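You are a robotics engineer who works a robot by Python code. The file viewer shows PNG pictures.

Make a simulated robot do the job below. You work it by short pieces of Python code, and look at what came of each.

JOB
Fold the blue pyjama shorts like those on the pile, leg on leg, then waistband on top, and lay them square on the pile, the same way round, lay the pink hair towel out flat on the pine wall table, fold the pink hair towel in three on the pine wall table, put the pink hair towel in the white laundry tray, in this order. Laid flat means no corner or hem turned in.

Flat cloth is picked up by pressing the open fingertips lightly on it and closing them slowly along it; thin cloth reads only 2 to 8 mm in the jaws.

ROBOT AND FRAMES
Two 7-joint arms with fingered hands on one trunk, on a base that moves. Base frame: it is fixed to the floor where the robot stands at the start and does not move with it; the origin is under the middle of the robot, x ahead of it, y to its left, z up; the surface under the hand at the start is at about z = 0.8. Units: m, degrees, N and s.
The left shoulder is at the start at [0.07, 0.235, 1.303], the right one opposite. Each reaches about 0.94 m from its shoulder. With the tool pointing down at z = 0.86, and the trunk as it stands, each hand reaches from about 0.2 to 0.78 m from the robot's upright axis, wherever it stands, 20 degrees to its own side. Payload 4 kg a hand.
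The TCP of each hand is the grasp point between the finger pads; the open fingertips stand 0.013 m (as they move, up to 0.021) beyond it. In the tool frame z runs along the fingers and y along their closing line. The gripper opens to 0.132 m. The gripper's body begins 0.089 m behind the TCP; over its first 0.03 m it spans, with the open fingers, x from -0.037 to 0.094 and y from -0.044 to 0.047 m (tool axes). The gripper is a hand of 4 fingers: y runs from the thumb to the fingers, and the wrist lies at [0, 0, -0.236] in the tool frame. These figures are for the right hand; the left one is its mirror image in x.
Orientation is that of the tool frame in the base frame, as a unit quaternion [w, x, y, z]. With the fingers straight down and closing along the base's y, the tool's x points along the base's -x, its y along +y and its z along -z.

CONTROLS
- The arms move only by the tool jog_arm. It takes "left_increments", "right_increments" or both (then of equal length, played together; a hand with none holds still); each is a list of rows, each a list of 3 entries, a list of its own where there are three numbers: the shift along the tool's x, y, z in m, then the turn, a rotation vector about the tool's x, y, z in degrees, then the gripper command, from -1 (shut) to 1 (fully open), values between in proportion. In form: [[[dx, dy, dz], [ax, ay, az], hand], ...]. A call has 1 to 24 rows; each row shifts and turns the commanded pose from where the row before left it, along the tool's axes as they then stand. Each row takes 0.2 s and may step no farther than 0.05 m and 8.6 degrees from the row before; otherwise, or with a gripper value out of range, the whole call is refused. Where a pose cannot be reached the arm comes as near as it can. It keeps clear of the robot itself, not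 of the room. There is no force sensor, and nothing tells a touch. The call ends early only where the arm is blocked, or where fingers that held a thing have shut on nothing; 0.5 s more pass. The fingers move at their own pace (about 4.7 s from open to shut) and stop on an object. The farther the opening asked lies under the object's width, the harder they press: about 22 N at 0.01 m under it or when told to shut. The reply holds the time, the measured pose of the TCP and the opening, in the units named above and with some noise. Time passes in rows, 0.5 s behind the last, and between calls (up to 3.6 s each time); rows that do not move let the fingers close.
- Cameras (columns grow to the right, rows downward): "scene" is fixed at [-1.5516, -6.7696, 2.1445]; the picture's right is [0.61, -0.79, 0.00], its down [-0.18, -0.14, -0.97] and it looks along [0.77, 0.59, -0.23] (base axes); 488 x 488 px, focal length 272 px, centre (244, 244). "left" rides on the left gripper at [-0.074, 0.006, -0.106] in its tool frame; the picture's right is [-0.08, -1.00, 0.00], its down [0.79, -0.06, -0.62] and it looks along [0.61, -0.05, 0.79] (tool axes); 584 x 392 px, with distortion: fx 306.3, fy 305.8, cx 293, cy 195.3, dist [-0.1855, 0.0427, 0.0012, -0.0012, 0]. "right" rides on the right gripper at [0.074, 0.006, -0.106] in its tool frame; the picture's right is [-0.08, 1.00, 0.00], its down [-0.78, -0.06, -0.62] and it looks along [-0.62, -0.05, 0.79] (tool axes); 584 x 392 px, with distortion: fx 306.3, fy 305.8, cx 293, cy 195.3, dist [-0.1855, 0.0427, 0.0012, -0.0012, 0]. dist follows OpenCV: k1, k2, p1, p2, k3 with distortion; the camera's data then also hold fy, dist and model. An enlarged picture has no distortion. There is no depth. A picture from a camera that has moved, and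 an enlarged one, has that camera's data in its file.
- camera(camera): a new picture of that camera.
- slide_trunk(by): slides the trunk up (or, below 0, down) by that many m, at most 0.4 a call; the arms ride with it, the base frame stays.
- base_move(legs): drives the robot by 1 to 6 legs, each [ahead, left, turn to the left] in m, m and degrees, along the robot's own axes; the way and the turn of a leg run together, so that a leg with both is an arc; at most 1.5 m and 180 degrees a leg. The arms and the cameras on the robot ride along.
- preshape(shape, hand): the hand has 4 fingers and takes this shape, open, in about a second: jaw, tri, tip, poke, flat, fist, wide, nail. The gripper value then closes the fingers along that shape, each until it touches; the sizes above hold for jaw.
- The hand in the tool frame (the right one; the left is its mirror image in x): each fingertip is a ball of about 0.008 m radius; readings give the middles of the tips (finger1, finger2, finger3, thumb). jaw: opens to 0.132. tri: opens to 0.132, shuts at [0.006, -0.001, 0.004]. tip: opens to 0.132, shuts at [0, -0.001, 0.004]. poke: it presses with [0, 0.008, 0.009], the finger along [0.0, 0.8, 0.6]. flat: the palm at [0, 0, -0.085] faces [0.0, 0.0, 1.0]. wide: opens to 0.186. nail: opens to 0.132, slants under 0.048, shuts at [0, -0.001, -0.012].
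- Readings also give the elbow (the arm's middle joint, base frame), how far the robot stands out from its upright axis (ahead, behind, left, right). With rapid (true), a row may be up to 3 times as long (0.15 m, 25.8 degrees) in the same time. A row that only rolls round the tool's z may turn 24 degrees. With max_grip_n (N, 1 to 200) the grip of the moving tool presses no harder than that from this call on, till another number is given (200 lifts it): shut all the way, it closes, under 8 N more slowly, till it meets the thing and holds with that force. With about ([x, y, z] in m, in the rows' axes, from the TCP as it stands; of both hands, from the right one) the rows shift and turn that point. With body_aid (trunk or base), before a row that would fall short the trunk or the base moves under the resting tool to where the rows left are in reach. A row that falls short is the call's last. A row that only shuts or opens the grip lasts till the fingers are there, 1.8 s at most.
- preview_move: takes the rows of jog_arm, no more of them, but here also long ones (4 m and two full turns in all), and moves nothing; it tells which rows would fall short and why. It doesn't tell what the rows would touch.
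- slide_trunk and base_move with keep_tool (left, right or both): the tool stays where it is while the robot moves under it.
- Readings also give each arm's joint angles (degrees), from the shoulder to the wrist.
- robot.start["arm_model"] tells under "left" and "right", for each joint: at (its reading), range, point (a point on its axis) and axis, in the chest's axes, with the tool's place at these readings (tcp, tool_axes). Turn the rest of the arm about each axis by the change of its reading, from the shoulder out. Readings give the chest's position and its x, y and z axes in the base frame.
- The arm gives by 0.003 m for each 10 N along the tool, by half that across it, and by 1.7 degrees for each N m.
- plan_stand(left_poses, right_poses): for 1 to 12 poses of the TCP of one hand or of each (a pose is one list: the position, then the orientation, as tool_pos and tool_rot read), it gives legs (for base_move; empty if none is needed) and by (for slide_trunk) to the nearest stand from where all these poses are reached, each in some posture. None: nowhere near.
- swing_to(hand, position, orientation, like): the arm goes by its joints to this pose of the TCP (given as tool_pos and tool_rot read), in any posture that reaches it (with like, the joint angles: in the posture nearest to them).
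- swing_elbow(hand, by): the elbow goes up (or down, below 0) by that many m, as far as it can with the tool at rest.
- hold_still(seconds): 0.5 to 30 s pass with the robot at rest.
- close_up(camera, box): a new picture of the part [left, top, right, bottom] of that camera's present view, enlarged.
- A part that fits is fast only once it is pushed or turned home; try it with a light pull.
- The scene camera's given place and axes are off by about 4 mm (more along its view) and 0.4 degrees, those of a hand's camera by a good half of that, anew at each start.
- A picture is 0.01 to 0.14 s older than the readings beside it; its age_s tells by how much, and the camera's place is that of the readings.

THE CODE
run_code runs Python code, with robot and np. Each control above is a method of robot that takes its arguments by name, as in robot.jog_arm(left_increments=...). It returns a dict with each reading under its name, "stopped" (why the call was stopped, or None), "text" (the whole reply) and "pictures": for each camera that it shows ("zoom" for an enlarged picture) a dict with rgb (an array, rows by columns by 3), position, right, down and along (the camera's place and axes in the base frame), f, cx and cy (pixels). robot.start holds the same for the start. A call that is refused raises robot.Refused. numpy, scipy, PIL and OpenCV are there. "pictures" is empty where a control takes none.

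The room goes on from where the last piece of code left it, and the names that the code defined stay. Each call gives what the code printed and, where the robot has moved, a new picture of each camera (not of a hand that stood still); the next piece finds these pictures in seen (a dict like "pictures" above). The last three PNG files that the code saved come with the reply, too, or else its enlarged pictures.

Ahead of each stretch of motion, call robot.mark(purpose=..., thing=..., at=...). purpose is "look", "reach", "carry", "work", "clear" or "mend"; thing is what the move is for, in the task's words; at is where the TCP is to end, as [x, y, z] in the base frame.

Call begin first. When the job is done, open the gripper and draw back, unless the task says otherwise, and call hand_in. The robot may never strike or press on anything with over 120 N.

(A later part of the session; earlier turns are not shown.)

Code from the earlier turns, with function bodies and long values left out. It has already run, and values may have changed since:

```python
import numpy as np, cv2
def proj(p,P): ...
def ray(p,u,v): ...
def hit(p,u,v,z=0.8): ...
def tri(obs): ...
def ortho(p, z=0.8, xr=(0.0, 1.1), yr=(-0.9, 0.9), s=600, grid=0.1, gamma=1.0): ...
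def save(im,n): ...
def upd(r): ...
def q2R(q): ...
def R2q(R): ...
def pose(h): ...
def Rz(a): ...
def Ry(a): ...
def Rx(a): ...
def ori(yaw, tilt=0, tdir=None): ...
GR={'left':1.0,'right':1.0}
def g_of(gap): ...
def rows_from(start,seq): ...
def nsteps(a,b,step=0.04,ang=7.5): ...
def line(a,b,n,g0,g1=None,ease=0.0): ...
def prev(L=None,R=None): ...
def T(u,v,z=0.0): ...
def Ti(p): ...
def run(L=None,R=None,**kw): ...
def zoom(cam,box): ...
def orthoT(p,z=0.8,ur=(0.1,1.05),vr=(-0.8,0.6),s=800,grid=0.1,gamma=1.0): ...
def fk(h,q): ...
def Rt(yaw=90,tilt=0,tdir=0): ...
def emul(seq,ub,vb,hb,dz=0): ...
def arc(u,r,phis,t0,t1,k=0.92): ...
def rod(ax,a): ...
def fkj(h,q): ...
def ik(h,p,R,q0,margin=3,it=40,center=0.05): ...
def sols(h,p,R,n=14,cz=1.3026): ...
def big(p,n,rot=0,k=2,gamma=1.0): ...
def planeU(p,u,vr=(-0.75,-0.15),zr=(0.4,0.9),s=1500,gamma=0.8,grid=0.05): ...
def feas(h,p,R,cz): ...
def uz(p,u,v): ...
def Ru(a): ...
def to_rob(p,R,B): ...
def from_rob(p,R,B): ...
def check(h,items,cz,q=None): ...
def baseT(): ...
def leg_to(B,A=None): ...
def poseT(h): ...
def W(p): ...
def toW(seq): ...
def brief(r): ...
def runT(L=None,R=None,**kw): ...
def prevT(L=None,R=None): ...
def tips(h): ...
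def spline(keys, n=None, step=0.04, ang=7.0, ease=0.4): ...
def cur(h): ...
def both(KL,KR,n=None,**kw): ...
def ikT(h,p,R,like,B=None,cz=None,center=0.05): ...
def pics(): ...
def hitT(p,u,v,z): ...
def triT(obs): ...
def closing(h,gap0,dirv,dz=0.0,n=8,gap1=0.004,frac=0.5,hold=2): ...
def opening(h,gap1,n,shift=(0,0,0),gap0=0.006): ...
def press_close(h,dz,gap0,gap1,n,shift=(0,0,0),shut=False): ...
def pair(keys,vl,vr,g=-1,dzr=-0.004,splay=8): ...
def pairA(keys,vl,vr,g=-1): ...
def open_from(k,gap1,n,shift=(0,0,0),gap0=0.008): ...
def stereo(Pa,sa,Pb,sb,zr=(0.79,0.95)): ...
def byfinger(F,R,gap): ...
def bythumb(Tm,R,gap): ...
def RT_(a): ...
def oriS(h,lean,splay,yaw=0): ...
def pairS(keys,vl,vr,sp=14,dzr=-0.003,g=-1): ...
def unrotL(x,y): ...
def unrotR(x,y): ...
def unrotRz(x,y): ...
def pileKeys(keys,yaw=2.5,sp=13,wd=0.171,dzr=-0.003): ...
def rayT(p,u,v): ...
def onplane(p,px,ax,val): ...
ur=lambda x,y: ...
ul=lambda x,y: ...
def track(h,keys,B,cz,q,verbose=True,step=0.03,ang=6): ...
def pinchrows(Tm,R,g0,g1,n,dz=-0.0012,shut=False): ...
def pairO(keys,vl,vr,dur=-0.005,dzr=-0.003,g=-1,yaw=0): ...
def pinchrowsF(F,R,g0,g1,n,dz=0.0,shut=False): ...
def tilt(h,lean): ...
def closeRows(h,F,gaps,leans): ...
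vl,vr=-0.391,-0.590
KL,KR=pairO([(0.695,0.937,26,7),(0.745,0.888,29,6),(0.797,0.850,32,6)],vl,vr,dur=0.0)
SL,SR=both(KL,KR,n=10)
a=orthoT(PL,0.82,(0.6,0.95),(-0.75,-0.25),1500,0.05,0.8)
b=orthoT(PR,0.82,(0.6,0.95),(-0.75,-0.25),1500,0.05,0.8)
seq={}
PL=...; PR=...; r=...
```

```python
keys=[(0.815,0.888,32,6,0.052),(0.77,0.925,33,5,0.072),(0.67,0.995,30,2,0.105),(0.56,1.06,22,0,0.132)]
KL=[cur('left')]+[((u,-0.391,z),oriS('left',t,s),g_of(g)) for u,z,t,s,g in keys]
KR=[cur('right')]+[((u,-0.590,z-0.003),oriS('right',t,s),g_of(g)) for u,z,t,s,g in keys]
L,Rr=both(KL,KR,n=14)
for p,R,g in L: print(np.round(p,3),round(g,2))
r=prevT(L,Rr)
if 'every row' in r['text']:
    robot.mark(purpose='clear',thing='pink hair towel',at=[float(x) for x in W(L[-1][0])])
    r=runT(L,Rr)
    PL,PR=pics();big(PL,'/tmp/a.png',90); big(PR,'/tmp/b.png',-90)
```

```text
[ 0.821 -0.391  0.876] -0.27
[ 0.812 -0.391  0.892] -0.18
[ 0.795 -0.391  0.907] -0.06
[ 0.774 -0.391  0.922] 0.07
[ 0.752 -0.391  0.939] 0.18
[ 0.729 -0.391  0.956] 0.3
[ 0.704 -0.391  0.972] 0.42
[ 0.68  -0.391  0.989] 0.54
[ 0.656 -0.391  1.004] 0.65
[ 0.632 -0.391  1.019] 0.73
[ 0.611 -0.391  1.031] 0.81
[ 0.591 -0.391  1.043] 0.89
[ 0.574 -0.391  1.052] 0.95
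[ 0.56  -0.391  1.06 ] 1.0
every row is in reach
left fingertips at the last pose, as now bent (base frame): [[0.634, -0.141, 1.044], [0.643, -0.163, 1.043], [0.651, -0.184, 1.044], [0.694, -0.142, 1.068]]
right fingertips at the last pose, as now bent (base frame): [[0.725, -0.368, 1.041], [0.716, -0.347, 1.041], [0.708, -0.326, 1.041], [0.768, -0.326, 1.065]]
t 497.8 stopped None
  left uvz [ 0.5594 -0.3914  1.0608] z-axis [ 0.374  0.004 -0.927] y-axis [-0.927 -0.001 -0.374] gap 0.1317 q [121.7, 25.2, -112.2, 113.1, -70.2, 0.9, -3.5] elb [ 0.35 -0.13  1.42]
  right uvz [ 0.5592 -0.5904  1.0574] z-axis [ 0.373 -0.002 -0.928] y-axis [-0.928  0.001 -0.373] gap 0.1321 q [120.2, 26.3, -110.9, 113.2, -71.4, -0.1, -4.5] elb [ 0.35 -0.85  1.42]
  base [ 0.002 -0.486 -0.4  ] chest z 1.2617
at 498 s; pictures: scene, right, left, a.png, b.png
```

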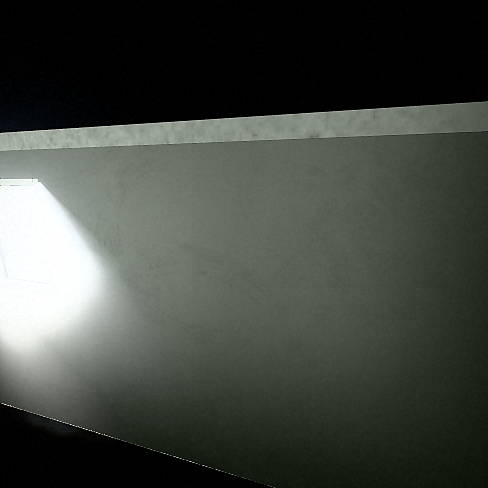

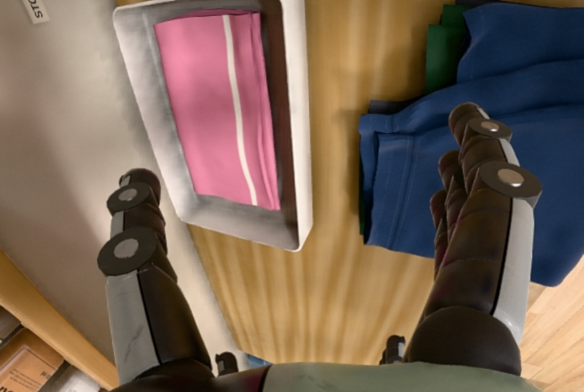

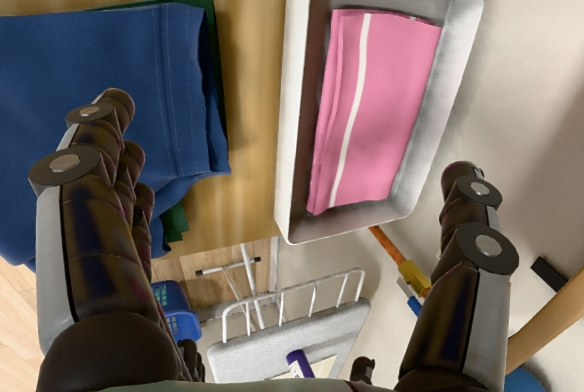

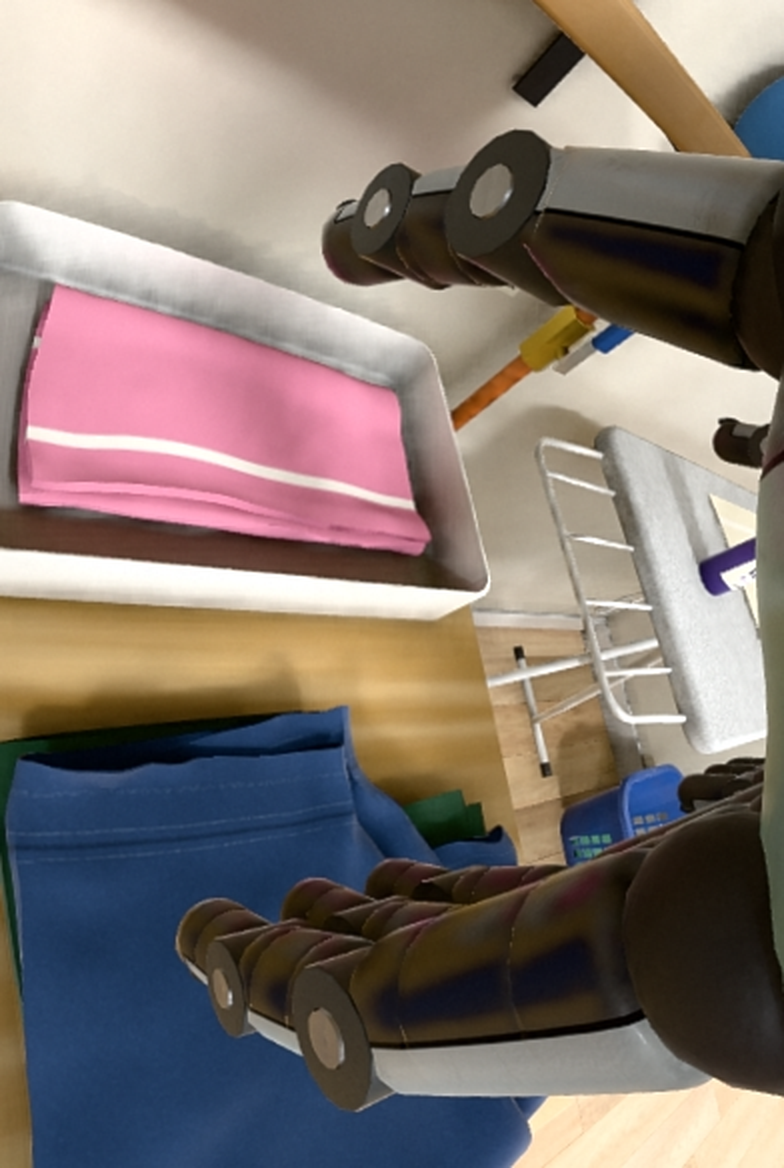

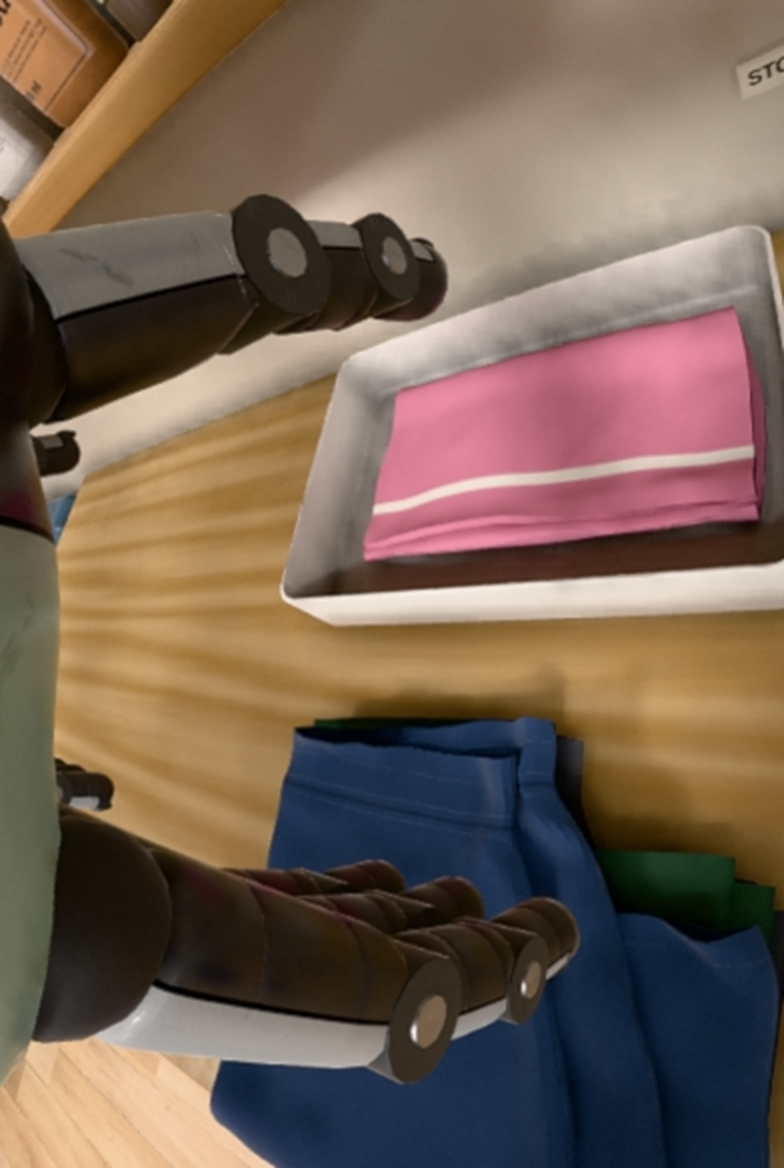

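```python
a=orthoT(PL,0.822,(0.60,0.93),(-0.72,-0.27),2000,0.05,1.0)
b=orthoT(PR,0.822,(0.60,0.93),(-0.72,-0.27),2000,0.05,1.0)
save(a,'/tmp/a.png');save(b,'/tmp/b.png')
z=robot.close_up(camera='right',box=[130,0,320,230])['pictures']['zoom']
big(z,'/tmp/c.png',-90,k=2)
```

```text
at 498 s; pictures: a.png, b.png, c.png
```

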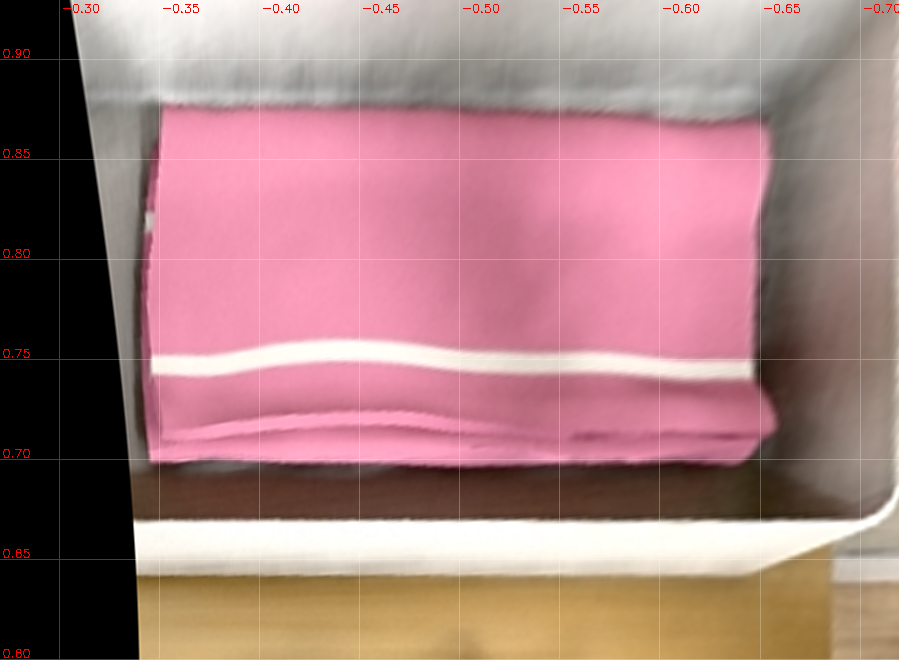

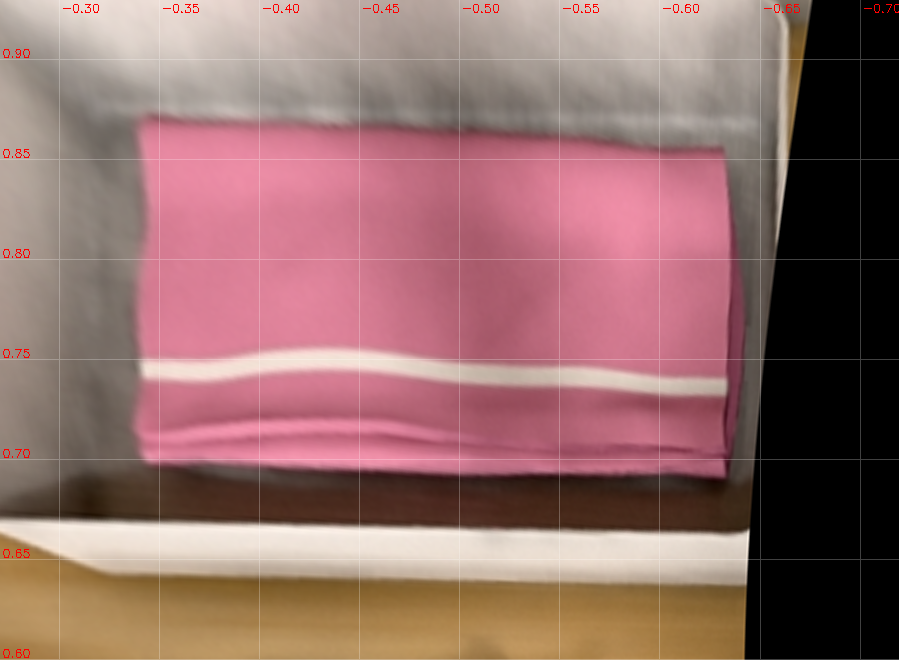

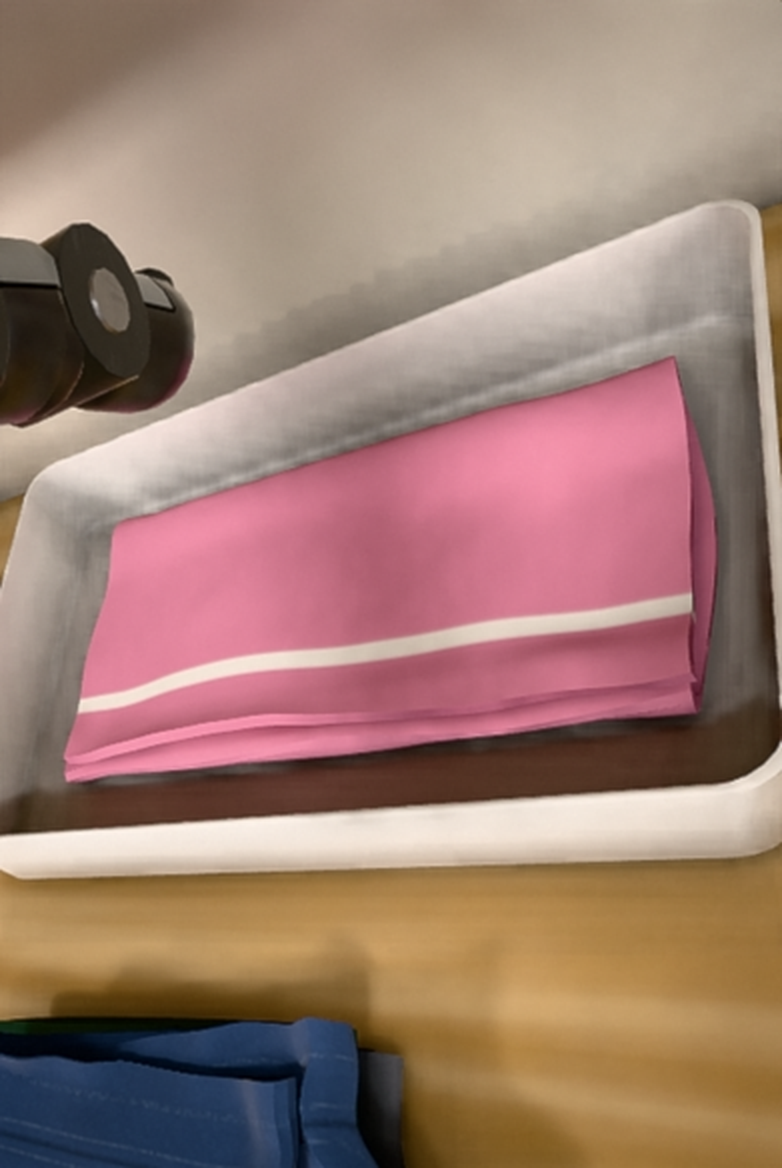

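```python
a=orthoT(PL,0.865,(0.24,0.66),(-0.72,-0.27),2000,0.05,0.7)
b=orthoT(PR,0.865,(0.24,0.66),(-0.72,-0.27),2000,0.05,0.7)
save(a,'/tmp/a.png');save(b,'/tmp/b.png')
```

```text
at 498 s; pictures: a.png, b.png
```

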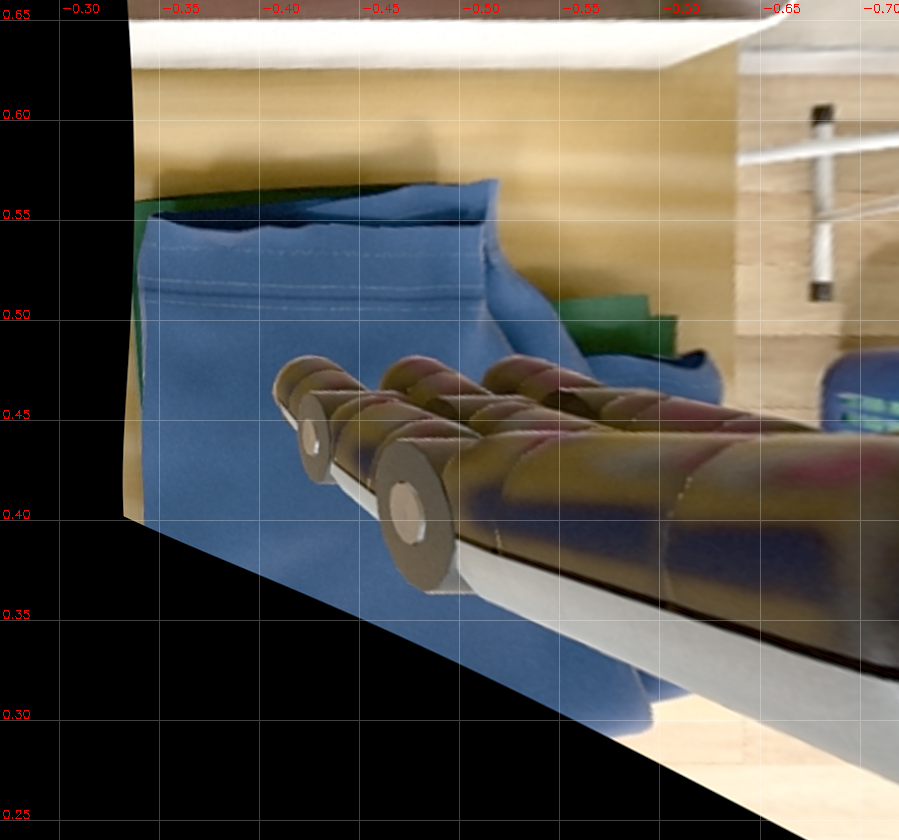

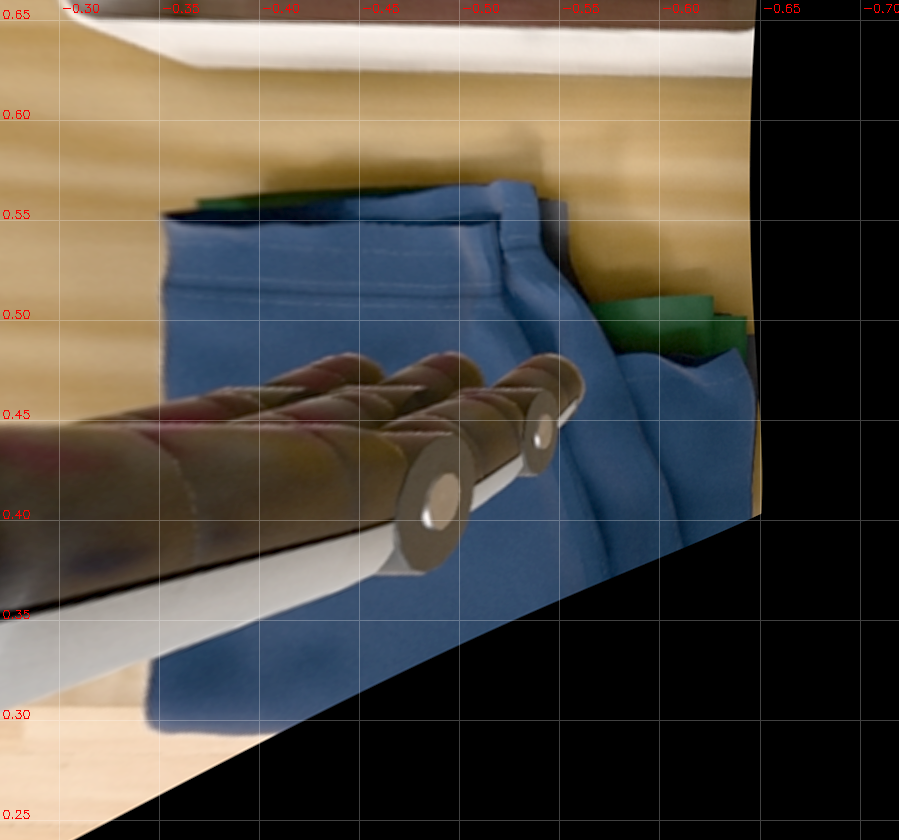

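Request:
hand_in()

```text
Handed in.
```

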